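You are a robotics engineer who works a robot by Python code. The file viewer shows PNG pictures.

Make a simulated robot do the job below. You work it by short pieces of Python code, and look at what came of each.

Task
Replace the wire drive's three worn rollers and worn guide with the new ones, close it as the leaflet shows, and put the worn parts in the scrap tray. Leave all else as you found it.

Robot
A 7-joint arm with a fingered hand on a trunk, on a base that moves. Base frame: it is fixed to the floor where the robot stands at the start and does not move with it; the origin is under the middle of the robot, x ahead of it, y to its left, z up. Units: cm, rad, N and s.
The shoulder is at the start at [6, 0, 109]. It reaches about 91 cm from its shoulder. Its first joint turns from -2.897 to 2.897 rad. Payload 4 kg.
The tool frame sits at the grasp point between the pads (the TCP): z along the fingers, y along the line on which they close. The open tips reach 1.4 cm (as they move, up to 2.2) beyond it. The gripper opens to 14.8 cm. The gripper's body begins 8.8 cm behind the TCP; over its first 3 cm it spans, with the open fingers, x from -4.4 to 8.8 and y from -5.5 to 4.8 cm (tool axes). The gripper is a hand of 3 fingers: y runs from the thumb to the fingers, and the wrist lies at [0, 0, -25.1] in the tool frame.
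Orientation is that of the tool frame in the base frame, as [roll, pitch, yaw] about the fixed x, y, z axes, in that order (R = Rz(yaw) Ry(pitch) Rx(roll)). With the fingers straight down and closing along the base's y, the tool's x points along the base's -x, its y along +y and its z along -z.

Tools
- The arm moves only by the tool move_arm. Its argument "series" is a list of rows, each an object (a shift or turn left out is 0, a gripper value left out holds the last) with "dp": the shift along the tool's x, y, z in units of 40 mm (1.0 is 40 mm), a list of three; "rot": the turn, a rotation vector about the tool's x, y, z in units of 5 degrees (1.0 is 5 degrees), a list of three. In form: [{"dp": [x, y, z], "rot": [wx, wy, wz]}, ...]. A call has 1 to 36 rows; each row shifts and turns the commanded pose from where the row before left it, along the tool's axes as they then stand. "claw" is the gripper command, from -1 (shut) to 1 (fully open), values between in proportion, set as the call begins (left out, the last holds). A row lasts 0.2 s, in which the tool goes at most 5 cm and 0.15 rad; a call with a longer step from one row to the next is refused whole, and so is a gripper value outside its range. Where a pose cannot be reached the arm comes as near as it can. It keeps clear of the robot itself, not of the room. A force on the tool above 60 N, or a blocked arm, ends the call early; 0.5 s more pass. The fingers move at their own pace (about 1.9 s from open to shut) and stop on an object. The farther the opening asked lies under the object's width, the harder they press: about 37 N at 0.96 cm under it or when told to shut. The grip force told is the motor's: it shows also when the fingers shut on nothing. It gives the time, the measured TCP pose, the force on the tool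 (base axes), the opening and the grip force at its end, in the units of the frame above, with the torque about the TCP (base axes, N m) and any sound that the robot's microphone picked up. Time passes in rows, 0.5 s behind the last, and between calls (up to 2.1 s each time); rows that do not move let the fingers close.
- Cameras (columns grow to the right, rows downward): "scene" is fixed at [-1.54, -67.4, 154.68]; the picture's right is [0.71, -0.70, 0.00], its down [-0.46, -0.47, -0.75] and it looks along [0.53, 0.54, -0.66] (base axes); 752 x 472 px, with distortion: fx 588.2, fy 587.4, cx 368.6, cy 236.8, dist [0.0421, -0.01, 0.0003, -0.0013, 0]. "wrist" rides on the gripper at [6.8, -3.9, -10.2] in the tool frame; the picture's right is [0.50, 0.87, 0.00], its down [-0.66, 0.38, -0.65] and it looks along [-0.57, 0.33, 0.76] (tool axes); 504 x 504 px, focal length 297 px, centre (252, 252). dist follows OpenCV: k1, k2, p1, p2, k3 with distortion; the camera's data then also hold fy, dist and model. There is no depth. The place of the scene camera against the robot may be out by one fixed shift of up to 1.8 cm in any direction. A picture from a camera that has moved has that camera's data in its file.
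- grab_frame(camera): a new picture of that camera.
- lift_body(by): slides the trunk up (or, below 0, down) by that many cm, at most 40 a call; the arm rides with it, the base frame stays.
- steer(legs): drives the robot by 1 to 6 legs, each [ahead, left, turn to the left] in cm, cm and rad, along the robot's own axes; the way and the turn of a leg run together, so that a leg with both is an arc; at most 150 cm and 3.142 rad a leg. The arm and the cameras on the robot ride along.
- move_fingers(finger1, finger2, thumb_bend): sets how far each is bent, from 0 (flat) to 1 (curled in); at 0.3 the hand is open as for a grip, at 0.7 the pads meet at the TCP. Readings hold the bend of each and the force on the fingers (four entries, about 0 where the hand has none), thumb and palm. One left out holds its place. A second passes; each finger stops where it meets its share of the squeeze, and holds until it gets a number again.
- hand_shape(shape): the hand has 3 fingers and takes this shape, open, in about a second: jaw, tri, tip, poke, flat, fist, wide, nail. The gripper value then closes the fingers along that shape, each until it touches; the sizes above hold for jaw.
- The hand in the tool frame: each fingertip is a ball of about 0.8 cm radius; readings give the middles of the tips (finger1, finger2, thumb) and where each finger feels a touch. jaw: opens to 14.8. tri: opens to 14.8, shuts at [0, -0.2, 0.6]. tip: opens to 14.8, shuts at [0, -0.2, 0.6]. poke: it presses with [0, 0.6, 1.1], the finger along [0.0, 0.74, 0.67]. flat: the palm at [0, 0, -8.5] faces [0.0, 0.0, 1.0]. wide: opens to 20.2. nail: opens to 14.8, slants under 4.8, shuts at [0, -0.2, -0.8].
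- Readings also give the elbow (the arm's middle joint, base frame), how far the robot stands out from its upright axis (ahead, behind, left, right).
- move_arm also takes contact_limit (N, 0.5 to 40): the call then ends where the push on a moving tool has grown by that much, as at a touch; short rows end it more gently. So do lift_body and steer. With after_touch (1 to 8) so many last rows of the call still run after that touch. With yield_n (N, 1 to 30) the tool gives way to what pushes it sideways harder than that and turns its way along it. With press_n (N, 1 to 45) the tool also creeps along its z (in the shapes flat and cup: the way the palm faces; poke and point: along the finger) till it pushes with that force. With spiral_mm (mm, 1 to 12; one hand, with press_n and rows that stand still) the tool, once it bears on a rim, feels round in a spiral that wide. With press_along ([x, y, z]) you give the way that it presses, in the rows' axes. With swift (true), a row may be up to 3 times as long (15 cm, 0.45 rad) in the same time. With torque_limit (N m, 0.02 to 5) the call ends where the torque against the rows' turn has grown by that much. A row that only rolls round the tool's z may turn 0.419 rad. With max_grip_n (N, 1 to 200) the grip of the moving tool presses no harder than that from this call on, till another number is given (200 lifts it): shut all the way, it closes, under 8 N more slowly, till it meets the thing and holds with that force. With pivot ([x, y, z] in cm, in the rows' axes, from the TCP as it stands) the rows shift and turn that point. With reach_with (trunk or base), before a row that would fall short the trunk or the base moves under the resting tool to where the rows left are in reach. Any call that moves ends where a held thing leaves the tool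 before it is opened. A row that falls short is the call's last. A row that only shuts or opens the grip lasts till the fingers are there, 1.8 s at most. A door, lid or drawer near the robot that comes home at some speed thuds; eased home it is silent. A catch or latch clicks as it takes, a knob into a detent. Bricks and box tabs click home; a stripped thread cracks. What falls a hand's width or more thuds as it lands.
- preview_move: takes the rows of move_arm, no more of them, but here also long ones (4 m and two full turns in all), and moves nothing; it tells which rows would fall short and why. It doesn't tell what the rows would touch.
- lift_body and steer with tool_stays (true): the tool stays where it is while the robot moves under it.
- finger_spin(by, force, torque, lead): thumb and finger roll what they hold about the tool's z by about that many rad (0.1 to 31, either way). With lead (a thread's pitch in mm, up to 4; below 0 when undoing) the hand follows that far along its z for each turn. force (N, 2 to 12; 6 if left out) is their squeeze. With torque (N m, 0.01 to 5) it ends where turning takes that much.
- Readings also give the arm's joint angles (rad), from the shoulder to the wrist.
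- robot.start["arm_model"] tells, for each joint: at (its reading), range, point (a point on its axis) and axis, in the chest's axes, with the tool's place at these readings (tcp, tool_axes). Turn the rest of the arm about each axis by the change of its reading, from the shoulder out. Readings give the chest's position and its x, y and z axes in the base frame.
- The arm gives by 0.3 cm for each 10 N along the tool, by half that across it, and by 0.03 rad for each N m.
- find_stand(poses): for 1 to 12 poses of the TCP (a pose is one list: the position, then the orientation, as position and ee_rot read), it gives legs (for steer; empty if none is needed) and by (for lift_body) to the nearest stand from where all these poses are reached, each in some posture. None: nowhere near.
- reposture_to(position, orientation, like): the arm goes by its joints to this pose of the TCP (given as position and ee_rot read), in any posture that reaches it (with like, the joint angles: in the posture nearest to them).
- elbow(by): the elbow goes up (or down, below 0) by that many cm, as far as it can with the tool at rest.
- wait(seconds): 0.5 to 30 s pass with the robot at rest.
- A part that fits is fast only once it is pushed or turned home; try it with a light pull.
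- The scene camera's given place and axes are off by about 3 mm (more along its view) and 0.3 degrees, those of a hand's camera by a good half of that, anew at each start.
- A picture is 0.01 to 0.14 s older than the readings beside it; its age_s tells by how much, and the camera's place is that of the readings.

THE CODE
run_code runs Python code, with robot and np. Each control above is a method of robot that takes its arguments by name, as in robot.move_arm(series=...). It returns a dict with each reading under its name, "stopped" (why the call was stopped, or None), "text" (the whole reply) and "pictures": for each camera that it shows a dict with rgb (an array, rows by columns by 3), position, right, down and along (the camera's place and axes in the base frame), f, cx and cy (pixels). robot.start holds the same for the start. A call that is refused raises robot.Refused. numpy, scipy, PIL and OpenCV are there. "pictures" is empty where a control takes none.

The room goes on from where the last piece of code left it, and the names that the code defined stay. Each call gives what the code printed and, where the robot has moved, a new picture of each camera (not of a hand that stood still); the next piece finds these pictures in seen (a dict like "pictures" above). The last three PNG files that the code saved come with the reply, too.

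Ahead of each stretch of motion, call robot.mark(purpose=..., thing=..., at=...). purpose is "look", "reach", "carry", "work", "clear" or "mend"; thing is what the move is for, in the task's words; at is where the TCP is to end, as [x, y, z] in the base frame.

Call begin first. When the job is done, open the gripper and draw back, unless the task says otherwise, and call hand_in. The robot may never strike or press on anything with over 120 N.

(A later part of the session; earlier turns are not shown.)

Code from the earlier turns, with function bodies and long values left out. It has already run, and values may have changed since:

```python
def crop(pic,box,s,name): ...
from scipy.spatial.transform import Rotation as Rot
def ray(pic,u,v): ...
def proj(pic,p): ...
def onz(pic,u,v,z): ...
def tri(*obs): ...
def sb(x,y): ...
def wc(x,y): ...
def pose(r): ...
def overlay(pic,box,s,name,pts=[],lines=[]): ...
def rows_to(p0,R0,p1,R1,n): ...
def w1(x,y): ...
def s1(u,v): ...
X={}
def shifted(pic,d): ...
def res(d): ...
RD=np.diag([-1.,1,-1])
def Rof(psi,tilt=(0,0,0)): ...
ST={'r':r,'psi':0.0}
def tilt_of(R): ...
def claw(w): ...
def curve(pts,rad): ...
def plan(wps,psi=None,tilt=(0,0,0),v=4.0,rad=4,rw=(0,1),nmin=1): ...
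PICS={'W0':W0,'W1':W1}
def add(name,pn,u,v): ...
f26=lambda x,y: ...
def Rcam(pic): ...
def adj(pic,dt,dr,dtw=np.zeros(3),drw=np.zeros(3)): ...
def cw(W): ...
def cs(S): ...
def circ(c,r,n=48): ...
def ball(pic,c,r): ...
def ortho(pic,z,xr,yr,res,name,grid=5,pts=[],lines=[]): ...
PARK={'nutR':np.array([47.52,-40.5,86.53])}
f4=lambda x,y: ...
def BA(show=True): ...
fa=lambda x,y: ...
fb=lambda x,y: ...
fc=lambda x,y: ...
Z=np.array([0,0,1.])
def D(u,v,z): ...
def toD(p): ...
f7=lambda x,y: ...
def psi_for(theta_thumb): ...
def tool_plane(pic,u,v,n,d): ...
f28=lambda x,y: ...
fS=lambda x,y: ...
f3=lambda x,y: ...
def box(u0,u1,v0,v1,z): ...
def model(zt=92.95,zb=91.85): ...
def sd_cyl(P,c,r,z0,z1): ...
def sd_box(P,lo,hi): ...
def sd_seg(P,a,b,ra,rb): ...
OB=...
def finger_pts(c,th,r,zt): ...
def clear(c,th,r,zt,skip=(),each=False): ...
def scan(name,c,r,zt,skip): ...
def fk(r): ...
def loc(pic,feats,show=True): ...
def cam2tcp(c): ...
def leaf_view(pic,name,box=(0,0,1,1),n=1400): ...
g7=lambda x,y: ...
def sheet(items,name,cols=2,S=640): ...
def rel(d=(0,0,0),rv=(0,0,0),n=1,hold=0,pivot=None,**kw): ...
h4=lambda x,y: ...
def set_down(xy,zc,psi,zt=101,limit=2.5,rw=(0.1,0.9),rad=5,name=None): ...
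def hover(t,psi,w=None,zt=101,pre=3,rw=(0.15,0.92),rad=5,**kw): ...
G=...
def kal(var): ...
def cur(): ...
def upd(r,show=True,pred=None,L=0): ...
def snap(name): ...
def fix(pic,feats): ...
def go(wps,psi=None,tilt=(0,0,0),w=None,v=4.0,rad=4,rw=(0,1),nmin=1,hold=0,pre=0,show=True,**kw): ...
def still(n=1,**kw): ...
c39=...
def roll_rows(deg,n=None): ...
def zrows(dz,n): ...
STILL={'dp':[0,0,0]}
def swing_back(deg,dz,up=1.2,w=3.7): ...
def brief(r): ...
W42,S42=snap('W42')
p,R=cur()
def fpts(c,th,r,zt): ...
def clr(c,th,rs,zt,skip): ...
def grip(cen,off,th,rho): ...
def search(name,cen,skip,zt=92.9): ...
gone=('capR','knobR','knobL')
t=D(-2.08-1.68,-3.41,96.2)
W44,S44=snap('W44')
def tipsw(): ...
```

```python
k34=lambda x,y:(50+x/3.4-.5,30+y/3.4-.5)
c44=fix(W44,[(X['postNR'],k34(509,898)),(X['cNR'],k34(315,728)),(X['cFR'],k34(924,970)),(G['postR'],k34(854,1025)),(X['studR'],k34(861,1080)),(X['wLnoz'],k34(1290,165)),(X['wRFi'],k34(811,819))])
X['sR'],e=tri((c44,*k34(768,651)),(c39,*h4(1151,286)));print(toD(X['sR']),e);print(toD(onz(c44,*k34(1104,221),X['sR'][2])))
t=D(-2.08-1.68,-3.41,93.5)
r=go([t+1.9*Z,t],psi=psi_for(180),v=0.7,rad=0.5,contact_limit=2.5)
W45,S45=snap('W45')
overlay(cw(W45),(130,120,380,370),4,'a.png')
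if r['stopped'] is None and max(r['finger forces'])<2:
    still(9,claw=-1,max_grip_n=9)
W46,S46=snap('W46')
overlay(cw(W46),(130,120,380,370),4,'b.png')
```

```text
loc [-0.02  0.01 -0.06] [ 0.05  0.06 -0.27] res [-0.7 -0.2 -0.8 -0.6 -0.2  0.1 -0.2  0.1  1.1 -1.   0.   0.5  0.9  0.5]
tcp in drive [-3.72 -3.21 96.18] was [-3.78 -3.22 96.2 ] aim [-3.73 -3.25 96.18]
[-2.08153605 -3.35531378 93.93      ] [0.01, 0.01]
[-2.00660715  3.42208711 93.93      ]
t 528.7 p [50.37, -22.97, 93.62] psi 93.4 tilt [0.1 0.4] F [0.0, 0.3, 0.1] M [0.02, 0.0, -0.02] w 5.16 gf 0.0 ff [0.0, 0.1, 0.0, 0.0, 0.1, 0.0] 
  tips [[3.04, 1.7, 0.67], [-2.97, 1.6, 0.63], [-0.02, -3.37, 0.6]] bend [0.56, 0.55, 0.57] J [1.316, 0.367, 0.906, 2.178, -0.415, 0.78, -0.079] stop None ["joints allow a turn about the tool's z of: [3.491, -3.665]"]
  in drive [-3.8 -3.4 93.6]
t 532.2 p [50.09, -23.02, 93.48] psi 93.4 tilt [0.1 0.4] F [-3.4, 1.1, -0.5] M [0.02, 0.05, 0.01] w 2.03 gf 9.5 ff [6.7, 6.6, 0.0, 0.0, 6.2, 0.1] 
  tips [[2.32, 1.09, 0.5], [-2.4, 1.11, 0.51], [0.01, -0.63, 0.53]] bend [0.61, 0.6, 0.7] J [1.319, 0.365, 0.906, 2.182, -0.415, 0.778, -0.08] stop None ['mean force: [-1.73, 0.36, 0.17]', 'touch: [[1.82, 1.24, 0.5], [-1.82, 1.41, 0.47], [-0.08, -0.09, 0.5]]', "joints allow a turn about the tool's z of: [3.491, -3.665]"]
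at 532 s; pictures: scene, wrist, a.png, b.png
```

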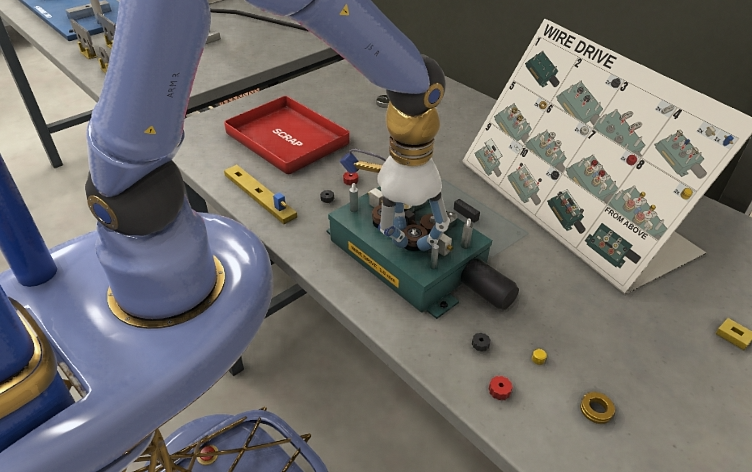

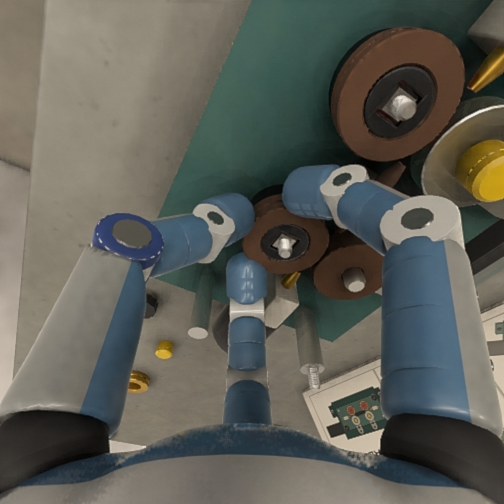

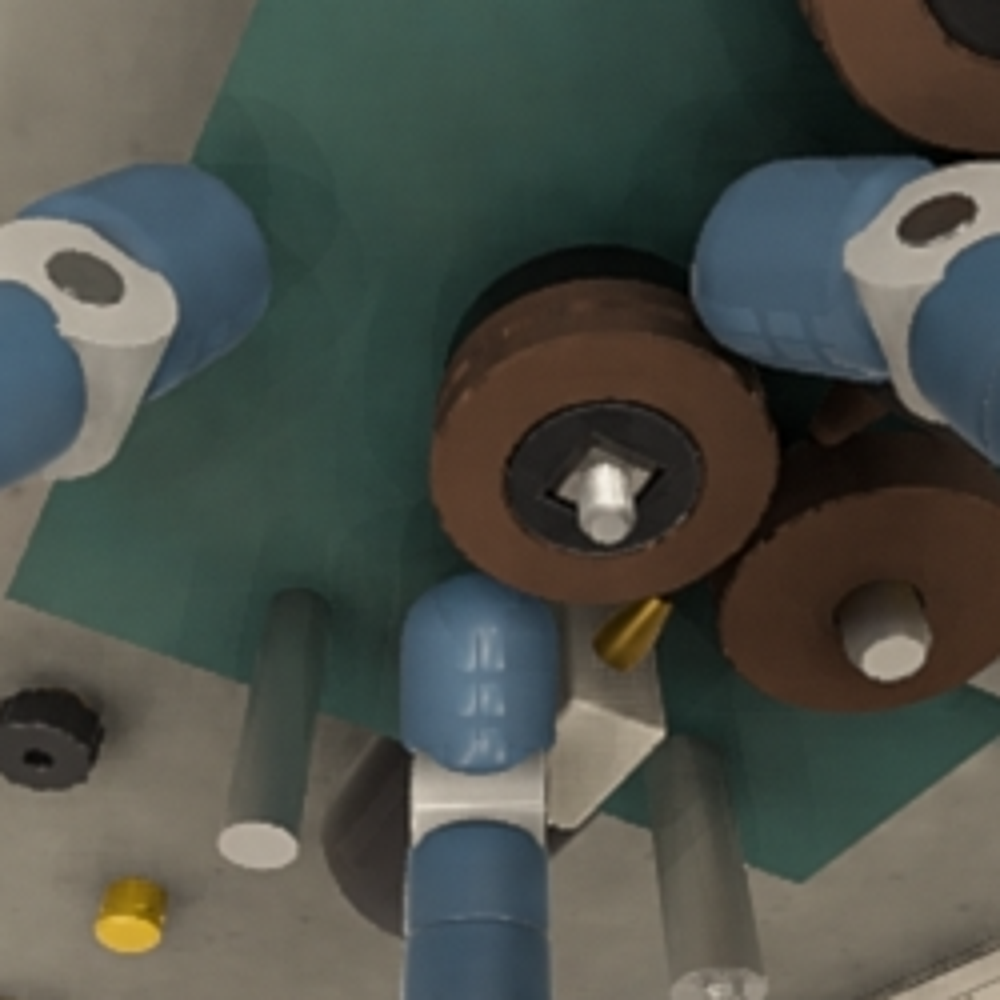

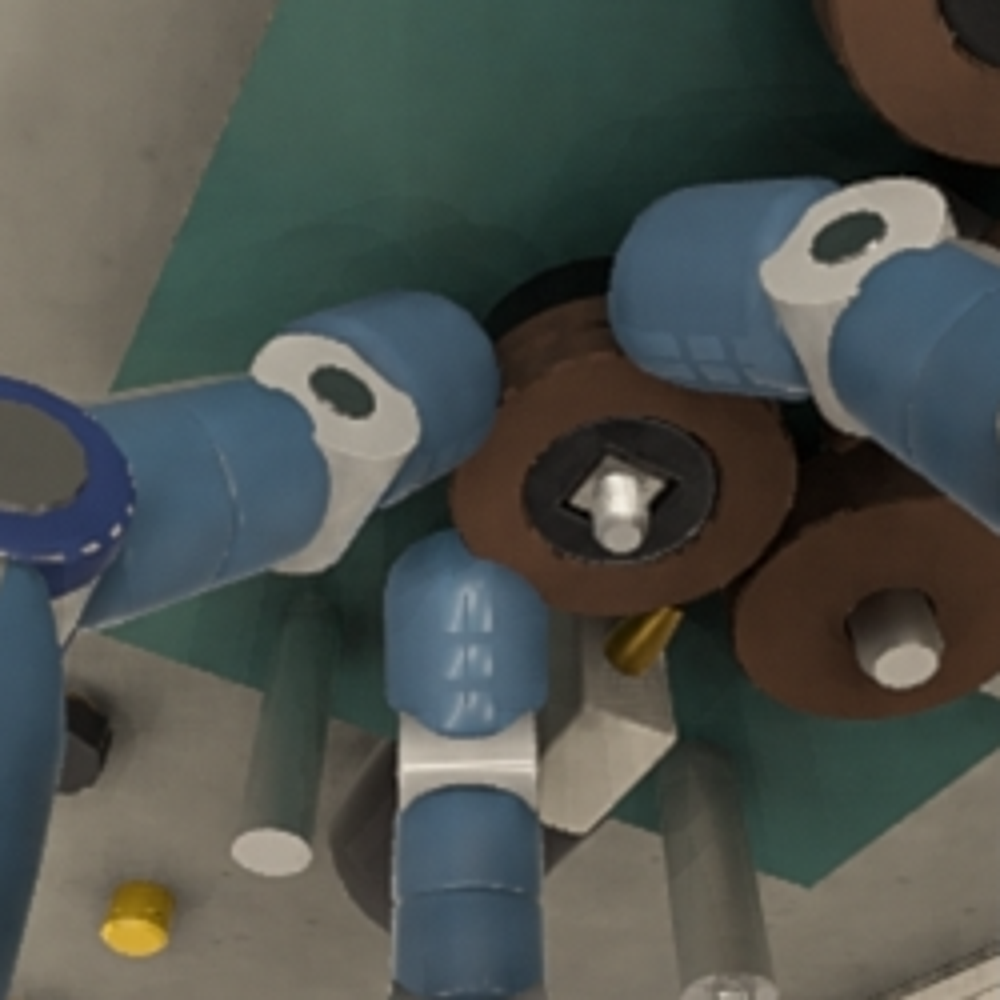

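```python
def bend(r): return float(0.3+(8.18-r)/18.5)
def fingers(r12=None,rt=None,r1=None,r2=None):
    kw={}
    r1=r1 or r12;r2=r2 or r12
    if r1: kw['finger1']=bend(r1)
    if r2: kw['finger2']=bend(r2)
    if rt: kw['thumb_bend']=bend(rt)
    return upd(robot.move_fingers(**kw),True,ST['c'])
robot.mark(purpose='mend',thing='regrip the right worn drive roller across its diameter',at=D(-3.38,-3.41,93.55).tolist())
fingers(3.35,2.0)
r=go(D(-3.38,-3.40,93.56),psi=psi_for(180),v=0.3,contact_limit=2.5)
fingers(2.75,1.35)
W46,S46=snap('W46')
overlay(cw(W46),(130,120,380,370),4,'b.png')
```

```text
t 533.5 p [50.33, -23.02, 93.51] psi 93.4 tilt [0.1 0.4] F [0.7, 0.0, 0.6] M [0.0, 0.03, -0.01] w 3.23 gf 0.2 ff [0.0, 0.0, 0.0, 0.1, 0.1, 0.1] 
  tips [[2.99, 1.6, 0.55], [-2.97, 1.71, 0.61], [0.01, -1.99, 0.64]] bend [0.56, 0.56, 0.63] J [1.318, 0.367, 0.906, 2.18, -0.415, 0.778, -0.079] stop None ['mean force: [-1.21, 0.32, 0.2]']
t 534.2 p [50.56, -22.99, 93.53] psi 93.4 tilt [ 0.  -0.4] F [-0.7, -0.2, 1.1] M [0.0, -0.08, 0.05] w 3.23 gf 1.2 ff [0.9, 0.5, 0.1, 0.0, 0.0, 0.0] 
  tips [[2.92, 1.68, 0.56], [-2.87, 1.73, 0.54], [0.04, -2.05, 0.52]] bend [0.56, 0.56, 0.63] J [1.318, 0.368, 0.906, 2.178, -0.414, 0.768, -0.082] stop None ['touch: [[4.2, 2.95, -0.24], [-4.16, 3.0, -0.25], -]', "joints allow a turn about the tool's z of: [3.491, -3.491]"]
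  in drive [-3.59 -3.42 93.53]
t 535.4 p [50.89, -23.12, 93.46] psi 93.4 tilt [ 0.  -0.5] F [-0.5, -0.6, 0.5] M [0.0, -0.02, -0.02] w 2.45 gf 4.3 ff [3.7, 3.8, 0.0, 0.1, 0.3, 0.0] 
  tips [[2.64, 1.44, 0.69], [-2.61, 1.42, 0.63], [0.0, -1.61, 0.57]] bend [0.58, 0.58, 0.66] J [1.316, 0.368, 0.906, 2.176, -0.415, 0.768, -0.08] stop None ['mean force: [-0.14, -0.07, 1.21]', 'touch: [[2.05, 1.3, 0.73], [-2.1, 1.17, 0.57], -]']
at 535 s; pictures: scene, wrist, b.png
```

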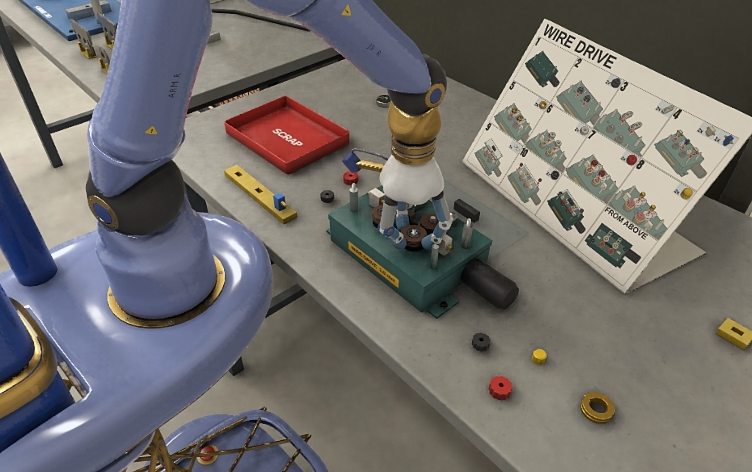

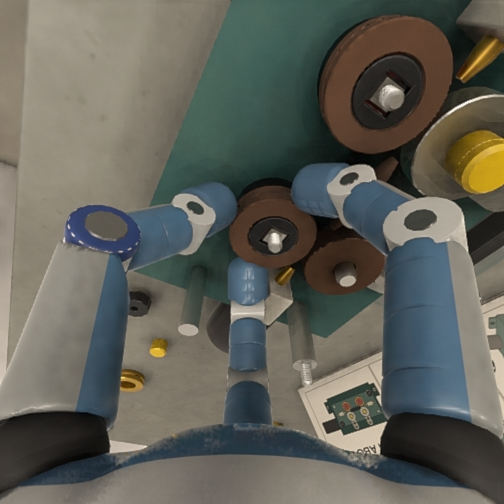

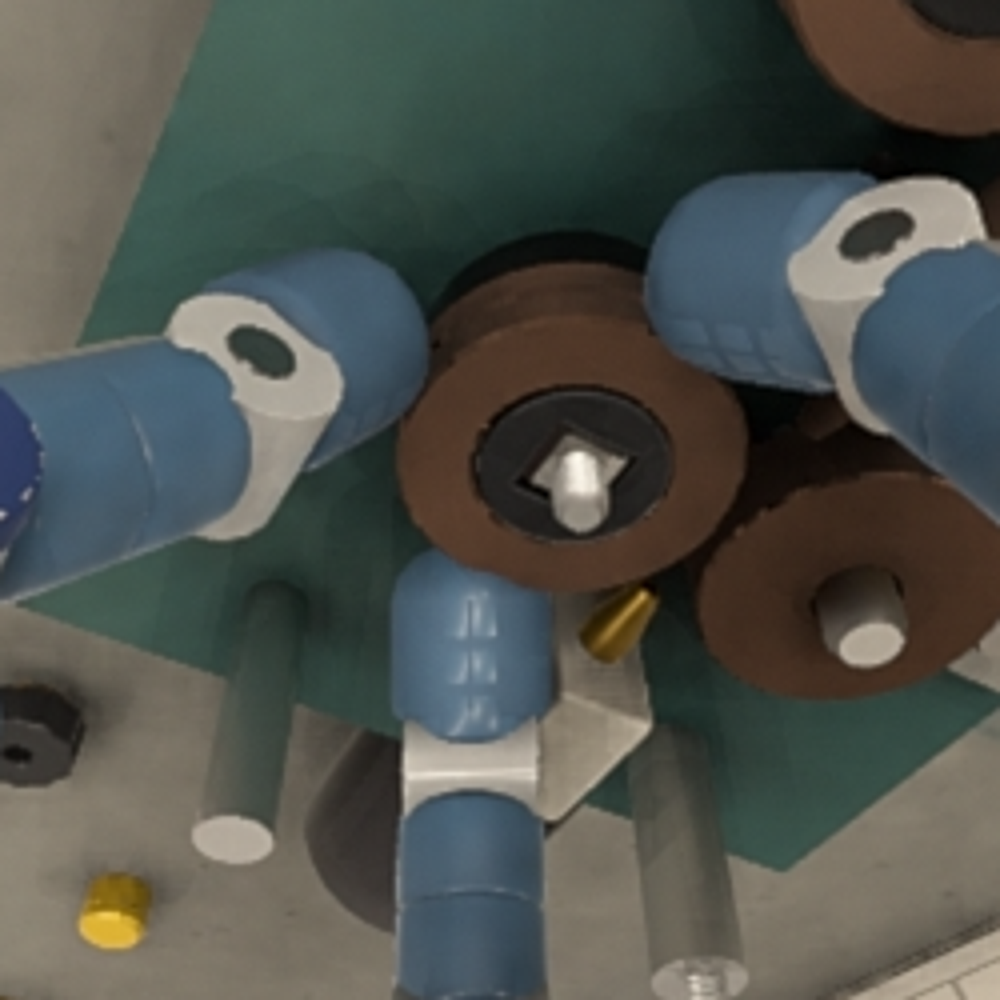

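```python
# keep track of the aimed orientation too, so small tracking errors are not fed back in full
_upd3=upd
ST['Rc']=ST['R'].copy();ST['psic']=ST['psi']
def upd(r,show=True,pred=None,L=0,Rp=None):
    _upd3(r,show,pred,L);R=ST['R']
    if Rp is None and pred is not None: Rp=ST['Rc']
    if Rp is not None:
        e=Rot.from_matrix(R@Rp.T).as_rotvec()
        ST['Rc']=Rot.from_rotvec(0.25*e).as_matrix()@Rp if np.linalg.norm(e)<0.025 else R.copy()
    else: ST['Rc']=R.copy()
    M_=RD.T@Rot.from_rotvec(tilt_of(ST['Rc'])).as_matrix().T@ST['Rc'];a=np.degrees(np.arctan2(M_[1,0],M_[0,0]))
    ST['psi']=a+360*round((ST['psi']-a)/360)
    return r
def cur(): return ST['c'].copy(),ST['Rc'].copy()
def go(wps,psi=None,tilt=(0,0,0),w=None,v=4.0,rad=4,rw=(0,1),nmin=1,hold=0,pre=0,show=True,**kw):
    if np.ndim(wps[0])==0: wps=[wps]
    rows,psi=plan(wps,psi,tilt,v,rad,rw,nmin);rows=[{'dp':[0,0,0]}]*pre+rows+[{'dp':[0,0,0]}]*hold
    if w is not None: kw['claw']=claw(w)
    assert len(rows)<=36,len(rows)
    L=np.linalg.norm(np.array(wps[-1])-ST['c'])
    r=upd(robot.move_arm(series=rows,**kw),show,wps[-1],L,Rof(psi,tilt));print('  in drive',toD(ST['p']).round(2));return r
ST['Rc']=Rof(ST['psi'],np.radians([0,-0.15,0]))
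upd(robot.wait(seconds=1.0),True,ST['c'])
robot.mark(purpose='carry',thing='right worn drive roller off its hub',at=D(-3.38,-3.41,96.3).tolist())
p,R=cur();r=go(p+2.6*Z,v=0.5,contact_limit=5)
W47,S47=snap('W47')
overlay(cw(W47),(130,120,380,370),4,'a.png');crop(S47,(375,185,455,265),12,'b.png')
```

```text
t 536.4 p [50.88, -23.13, 93.46] psi 93.4 tilt [-0.  -0.4] F [0.1, -0.5, 0.0] M [-0.01, 0.01, 0.0] w 2.45 gf 3.8 ff [3.9, 4.0, 0.1, 0.0, 0.1, 0.0] 
  tips [[2.64, 1.44, 0.69], [-2.61, 1.42, 0.63], [0.0, -1.61, 0.57]] bend [0.58, 0.59, 0.66] J [1.316, 0.368, 0.906, 2.176, -0.415, 0.768, -0.079] stop None ['mean force: [0.14, -0.62, 0.17]', 'touch: [[2.02, 1.36, 0.62], [-2.07, 1.34, 0.59], -]']
t 538.3 p [50.75, -23.07, 96.08] psi 93.4 tilt [ 0.  -0.4] F [-0.5, -0.6, -0.1] M [-0.01, 0.03, 0.0] w 2.47 gf 3.7 ff [3.5, 3.5, 0.0, 0.0, 0.4, 0.0] 
  tips [[2.65, 1.48, 0.72], [-2.5, 1.44, 0.61], [0.0, -1.61, 0.57]] bend [0.58, 0.59, 0.66] J [1.393, 0.319, 0.983, 2.149, -0.354, 0.836, -0.133] stop None ['touch: [[1.98, 1.3, 0.72], [-2.0, 1.22, 0.66], -]', "joints allow a turn about the tool's z of: [3.316, -3.491]"]
  in drive [-3.44 -3.49 96.07]
at 538 s; pictures: scene, wrist, a.png, b.png
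```

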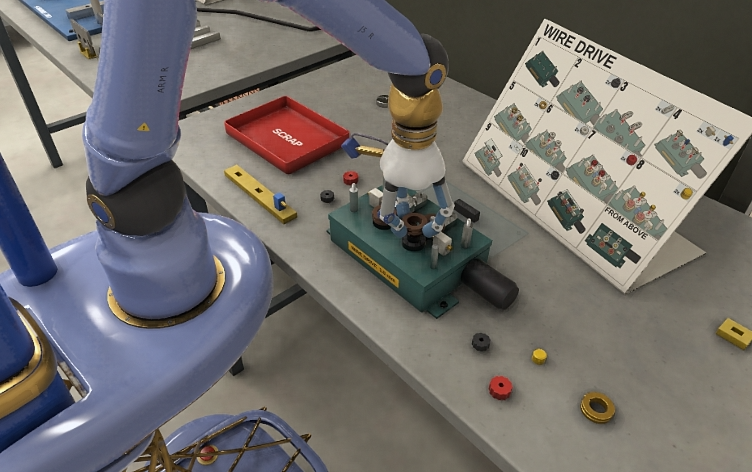

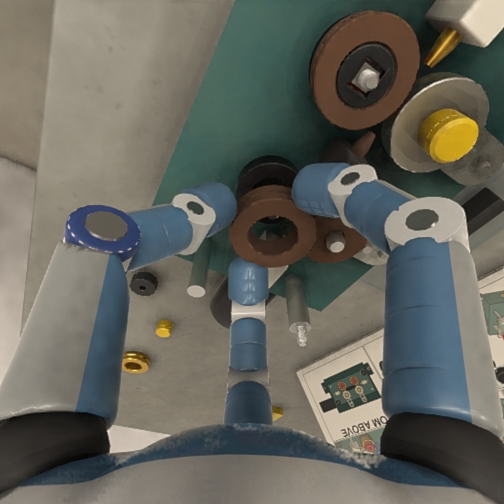

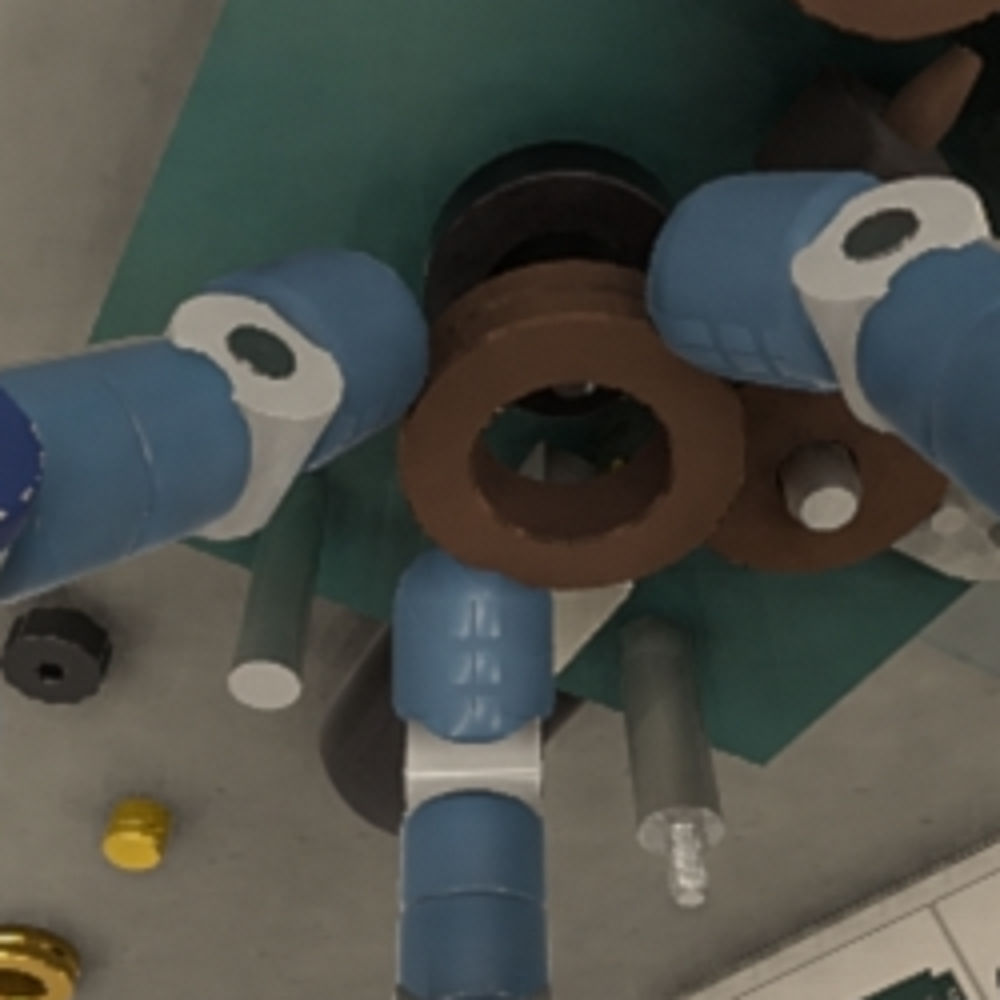

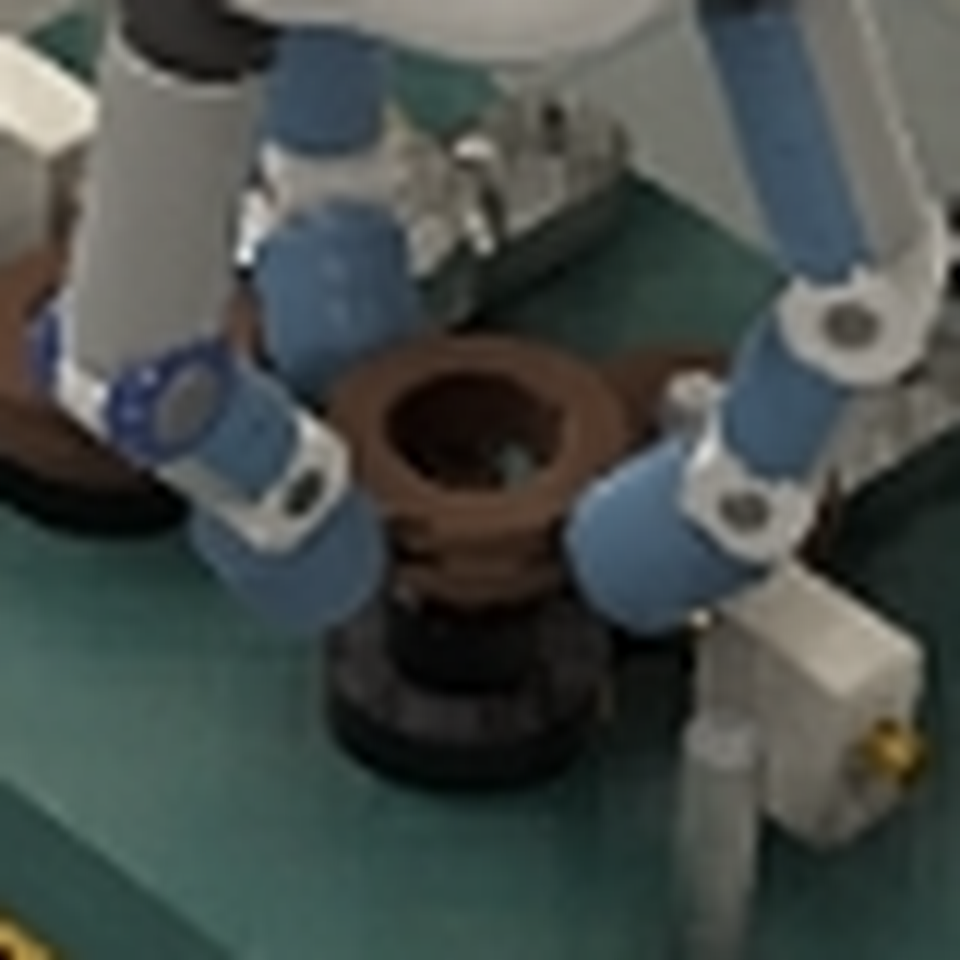

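```python
Sx=cs(PICS['SW8']);Sx=cs(PICS['SW2'])
crop(Sx,(215,85,365,185),9,'a.png')
b=onz(Sx,200+530/6-.5,80+562/6-.5,84.87);print(b)
for z in (87.5,88,88.5):
    print(z,[onz(Sx,u,v,z).round(1) for u,v in [(224.5,122),(285,96),(349.5,133),(287,162.5)]])
```

```text
[54.84949671 12.52253524 84.87      ]
87.5 [array([54.9, 33.6, 87.5]), array([71.3, 33.7, 87.5]), array([70.9, 11.7, 87.5]), array([54.8, 12.4, 87.5])]
88 [array([54.5, 32.9, 88. ]), array([70.8, 32.9, 88. ]), array([70.4, 11.1, 88. ]), array([54.4, 11.8, 88. ])]
88.5 [array([54. , 32.1, 88.5]), array([70.2, 32.1, 88.5]), array([69.8, 10.5, 88.5]), array([54. , 11.1, 88.5])]
at 538 s; pictures: a.png
```

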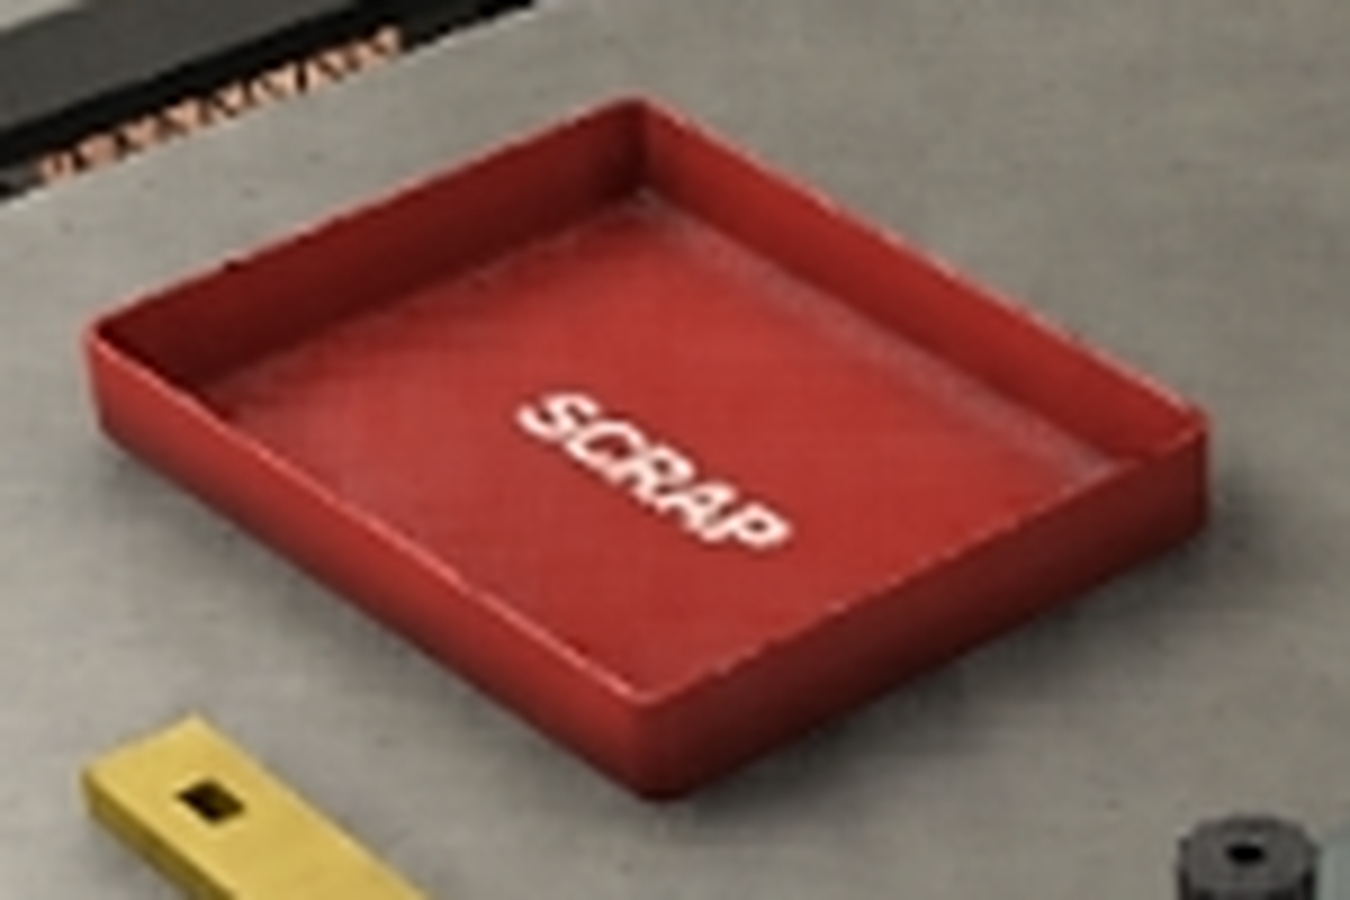

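```python
def to_tray(xy,zc,psi,zt=100,v=3.5,limit=2):
    p,R=cur()
    go([[p[0],p[1],zt],[xy[0],xy[1],zt-1],[xy[0],xy[1],zc+0.7]],psi=psi,rad=5,v=v,rw=(0.1,0.9))
    p,R=cur();return go([p[0],p[1],zc-0.3],v=0.3,contact_limit=limit)
robot.mark(purpose='carry',thing='worn drive roller to the scrap tray',at=[65,27,86.8])
to_tray([65,27],86.75,psi_for(180))
W48,S48=snap('W48')
```

```text
t 542.8 p [64.8, 26.99, 87.35] psi 92.9 tilt [ 0.2 -0.2] F [0.0, -0.3, -0.5] M [0.01, 0.01, -0.03] w 2.46 gf 3.9 ff [3.6, 3.4, 0.0, 0.1, 0.3, 0.0] 
  tips [[2.65, 1.48, 0.72], [-2.5, 1.44, 0.61], [0.0, -1.61, 0.57]] bend [0.58, 0.59, 0.66] J [-0.162, 0.972, 0.77, 1.391, -0.716, 1.065, 1.112] stop None ['touch: [[1.97, 1.32, 0.75], [-2.01, 1.22, 0.62], -]', "joints allow a turn about the tool's z of: [2.967, -4.363]"]
  in drive [ 7.86 47.24 87.33]
t 544.1 p [64.7, 26.97, 86.99] psi 92.9 tilt [ 0.2 -0.2] F [0.2, -0.2, -0.7] M [0.01, 0.0, 0.01] w 2.47 gf 3.3 ff [2.8, 2.7, 0.0, 0.1, 0.4, 0.0] 
  tips [[2.59, 1.44, 0.58], [-2.5, 1.44, 0.61], [0.0, -1.61, 0.57]] bend [0.58, 0.59, 0.66] J [-0.166, 0.977, 0.764, 1.389, -0.717, 1.058, 1.112] stop stopped in row 4: the force on the tool changed by as much as was asked; the commanded pose now lies on the row's line, as far along as the tool got ['touch: [[2.06, 1.32, 0.7], [-1.86, 1.16, 0.64], [0.01, -0.78, 0.59]]', "joints allow a turn about the tool's z of: [2.967, -4.363]", "stopped in row 4: the force on the tool changed by as much as was asked; the commanded pose now lies on the row's line, as far along as the tool got"]
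  in drive [ 7.82 47.24 86.98]
at 544 s; pictures: scene, wrist
```

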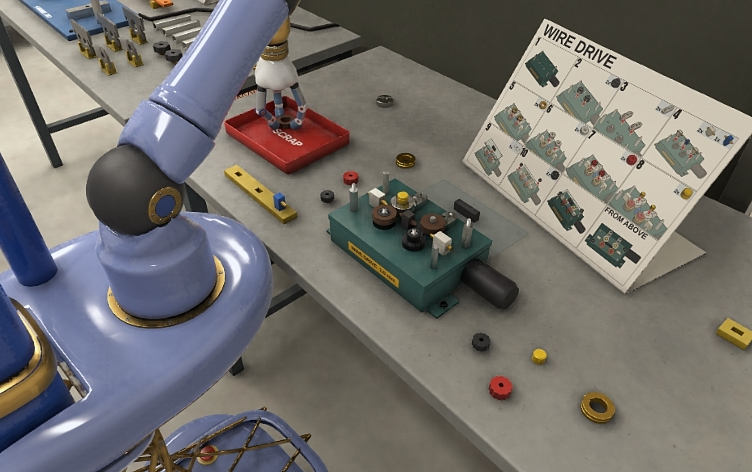

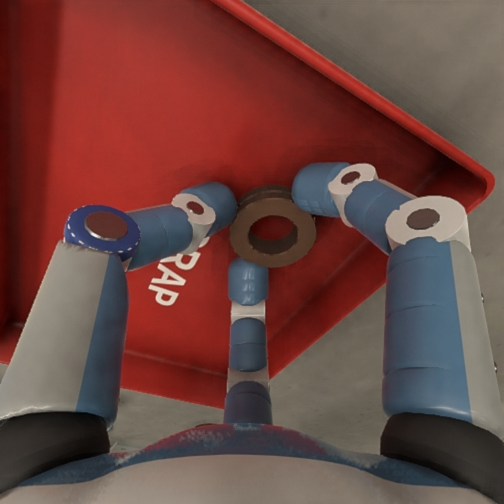

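```python
robot.mark(purpose='clear',thing='worn drive roller in the scrap tray',at=cur()[0].tolist())
fingers(3.4,1.9)
t=D(-2.06-1.58,3.41,96.0)
robot.mark(purpose='reach',thing='left worn drive roller',at=D(-3.64,3.41,93.5).tolist())
hover(t,psi_for(180),zt=100.5,pre=0)
W49,S49=snap('W49')
overlay(cw(W49),(100,30,500,380),3.4,'a.png',[],model(93.12)+[circ([*q[:2],92.9],.85) for q in tipsw()])
```

```text
t 545.2 p [64.72, 26.99, 86.97] psi 92.9 tilt [ 0.2 -0.2] F [0.1, 0.6, 0.2] M [0.02, 0.02, 0.02] w 3.47 gf 0.1 ff [0.1, 0.0, 0.0, 0.1, 0.0, 0.0] 
  tips [[3.08, 1.76, 0.62], [-3.14, 1.68, 0.58], [-0.03, -2.21, 0.61]] bend [0.55, 0.55, 0.63] J [-0.168, 0.979, 0.763, 1.388, -0.717, 1.058, 1.112] stop None ['mean force: [-0.03, -0.42, -0.12]']
t 549.2 p [50.91, -16.15, 96.3] psi 92.9 tilt [-0.1  0.2] F [-0.4, 0.4, 0.4] M [0.01, 0.02, -0.03] w 3.47 gf 0.1 ff [0.1, 0.0, 0.1, 0.0, 0.0, 0.0] 
  tips [[3.08, 1.76, 0.62], [-3.11, 1.81, 0.63], [-0.03, -2.21, 0.61]] bend [0.55, 0.55, 0.63] J [1.269, 0.223, 1.012, 2.234, -0.265, 0.806, -0.031] stop None ["joints allow a turn about the tool's z of: [3.142, -3.84]"]
  in drive [-3.64  3.42 96.28]
at 549 s; pictures: scene, wrist, a.png
```

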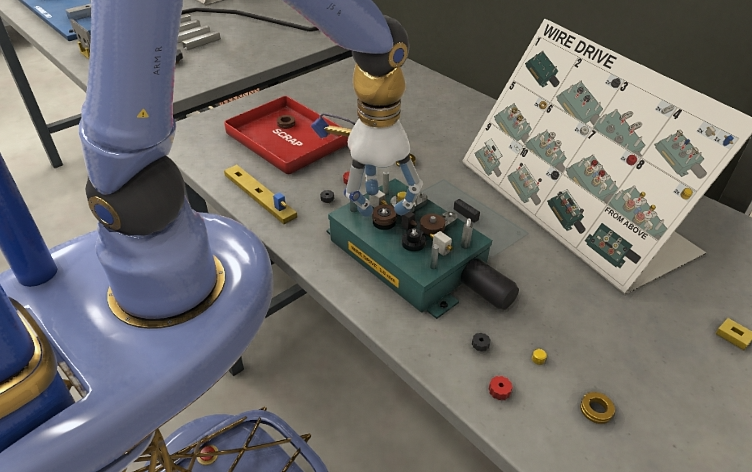

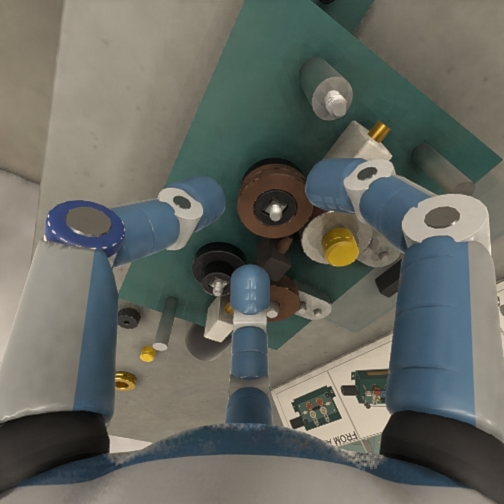

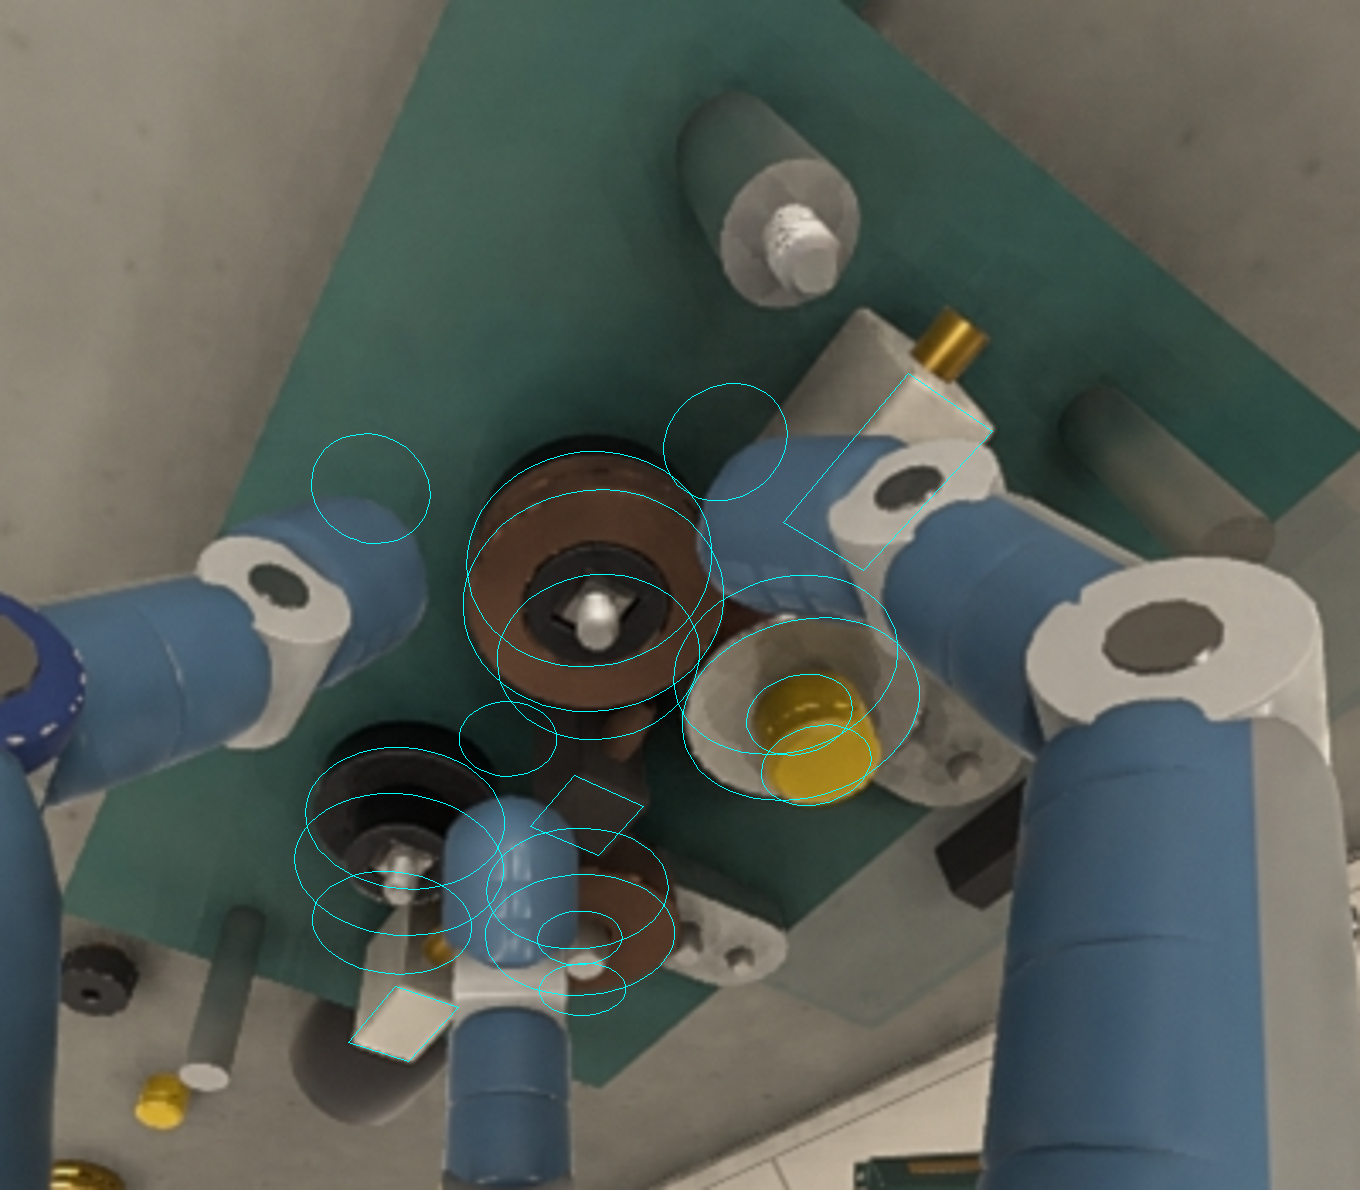

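```python
m34=lambda x,y:(100+x/3.4-.5,30+y/3.4-.5)
c49=fix(W49,[(X['postNR'],m34(205,1076)),(X['cNR'],m34(62,913)),(X['cFR'],m34(598,1088)),(G['postL'],m34(790,233)),(X['wRFi'],m34(458,1008)),(X['wRNo'],m34(349,1043)),(X['wLFo'],m34(993,430)),(X['sR'],m34(399,893))])
X['sL'],e=tri((c49,*m34(597,636)),(c44,*k34(1104,221)));print(toD(X['sL']),e)
X['studL'],e=tri((c49,*m34(809,264)),(c39,*h4(291,925)));print(toD(X['studL']),e)
t=D(-2.06-1.6,3.41,93.55)
r=go([t+1.9*Z,t],psi=psi_for(180),v=0.7,rad=0.5,contact_limit=2.5)
if r['stopped'] is None and max(r['finger forces'])<2:
    r=upd(robot.move_fingers(finger1=bend(2.7),finger2=bend(2.7),thumb_bend=bend(1.3)),True,ST['c'])
W50,S50=snap('W50')
overlay(cw(W50),(130,120,380,370),4,'a.png')
```

```text
loc [-0.06 -0.01  0.06] [0.09 0.   0.06] res [-0.6 -0.2 -2.  -1.5  0.7  0.3 -0.4  0.6  1.2 -0.6  0.6  0.2  0.2 -0.6
 -0.   1.5]
tcp in drive [-3.64  3.38 96.24] was [-3.61  3.41 96.24] aim [-3.64  3.39 96.2 ]
[-2.06820568  3.42532943 93.94      ] [0.05, 0.05]
[-3.6532491   9.20807423 96.24      ] [0.03, 0.03]
t 551.3 p [50.91, -15.97, 93.55] psi 92.9 tilt [-0.2  0.1] F [-1.4, 0.0, 1.5] M [-0.02, -0.04, 0.03] w 3.49 gf 1.0 ff [1.2, 1.4, 0.1, 0.0, 0.0, 0.0] 
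  tips [[3.08, 1.76, 0.62], [-3.11, 1.81, 0.63], [-0.03, -2.21, 0.61]] bend [0.55, 0.55, 0.63] J [1.187, 0.297, 0.944, 2.265, -0.365, 0.733, 0.063] stop stopped in row 6: the force on the tool changed by as much as was asked; the commanded pose now lies on the row's line, as far along as the tool got ['touch: [[4.4, 3.09, -0.44], [-4.27, 3.08, -0.36], -]', "joints allow a turn about the tool's z of: [3.142, -3.84]", "stopped in row 6: the force on the tool changed by as much as was asked; the commanded pose now lies on the row's line, as far along as the tool got"]
  in drive [-3.64  3.58 93.53]
at 551 s; pictures: scene, wrist, a.png
```

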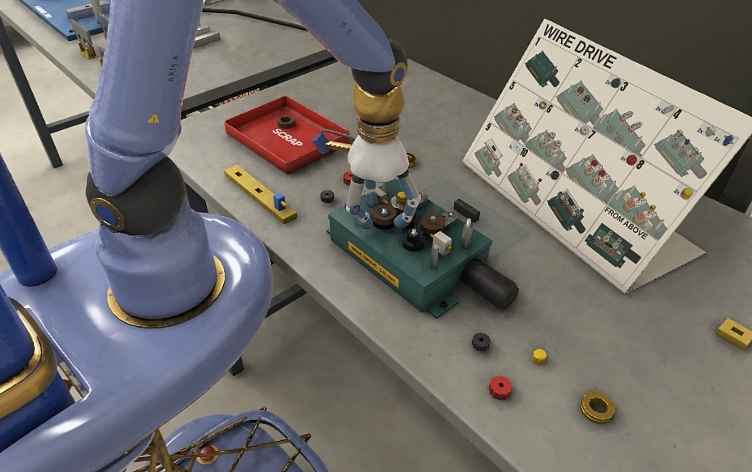

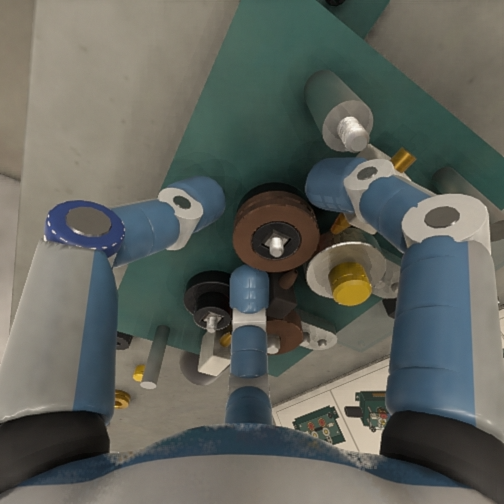

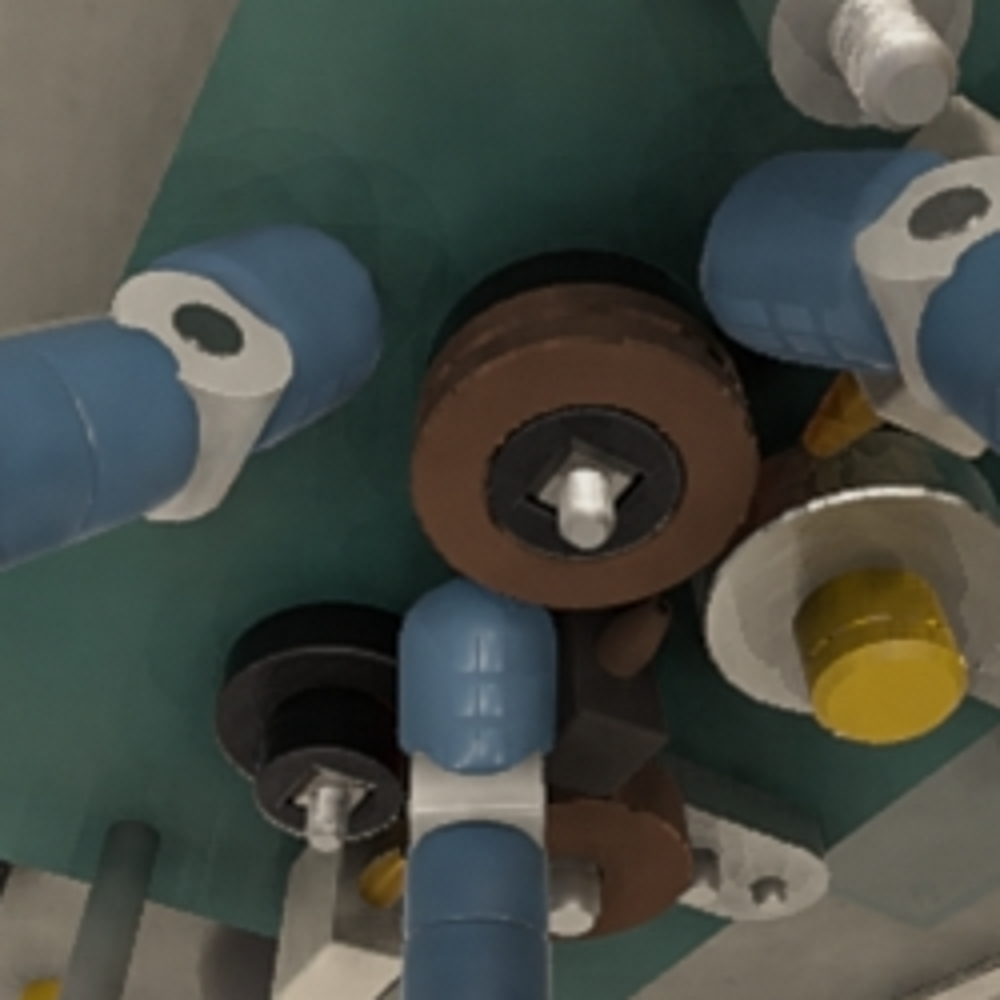

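```python
r=fingers(2.65,1.35)
if min(r['finger forces'][:2])<2.8: r=upd(robot.wait(seconds=1.0),True,ST['c'])
W50,S50=snap('W50')
overlay(cw(W50),(130,120,380,370),4,'a.png')
if min(r['finger forces'][:2])>2.8 and np.linalg.norm(r['force'])<2:
    robot.mark(purpose='carry',thing='left worn drive roller off its hub',at=D(-3.6,3.41,96.1).tolist())
    p,R=cur();r=go(p+2.6*Z,v=0.5,contact_limit=5)
    W51,S51=snap('W51')
    overlay(cw(W51),(130,120,380,370),4,'b.png')
```

```text
t 552.6 p [50.94, -15.99, 93.53] psi 92.9 tilt [-0.2  0.1] F [-0.5, -0.3, 1.6] M [-0.02, -0.04, 0.01] w 2.69 gf 0.7 ff [0.8, 1.1, 0.0, 0.0, 0.0, 0.0] 
  tips [[2.65, 1.66, 0.71], [-2.72, 1.58, 0.7], [0.04, -1.53, 0.56]] bend [0.57, 0.57, 0.66] J [1.187, 0.298, 0.942, 2.264, -0.365, 0.733, 0.063] stop None ['mean force: [-0.73, -0.12, 1.19]', 'touch: [[3.92, 3.19, -0.34], [-2.13, 1.37, 0.72], -]']
t 553.6 p [50.95, -15.97, 93.5] psi 92.9 tilt [-0.2  0.2] F [0.3, 0.2, 0.3] M [-0.01, -0.02, 0.02] w 2.5 gf 1.6 ff [1.9, 2.0, 0.0, 0.0, 0.0, 0.0] 
  tips [[2.64, 1.63, 0.79], [-2.75, 1.5, 0.68], [0.04, -1.53, 0.56]] bend [0.57, 0.57, 0.66] J [1.185, 0.298, 0.942, 2.264, -0.367, 0.735, 0.065] stop None ['mean force: [0.13, -0.55, 0.67]', 'touch: [[1.9, 1.4, 0.78], [-2.13, 1.36, 0.7], -]']
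at 554 s; pictures: scene, wrist, a.png
```

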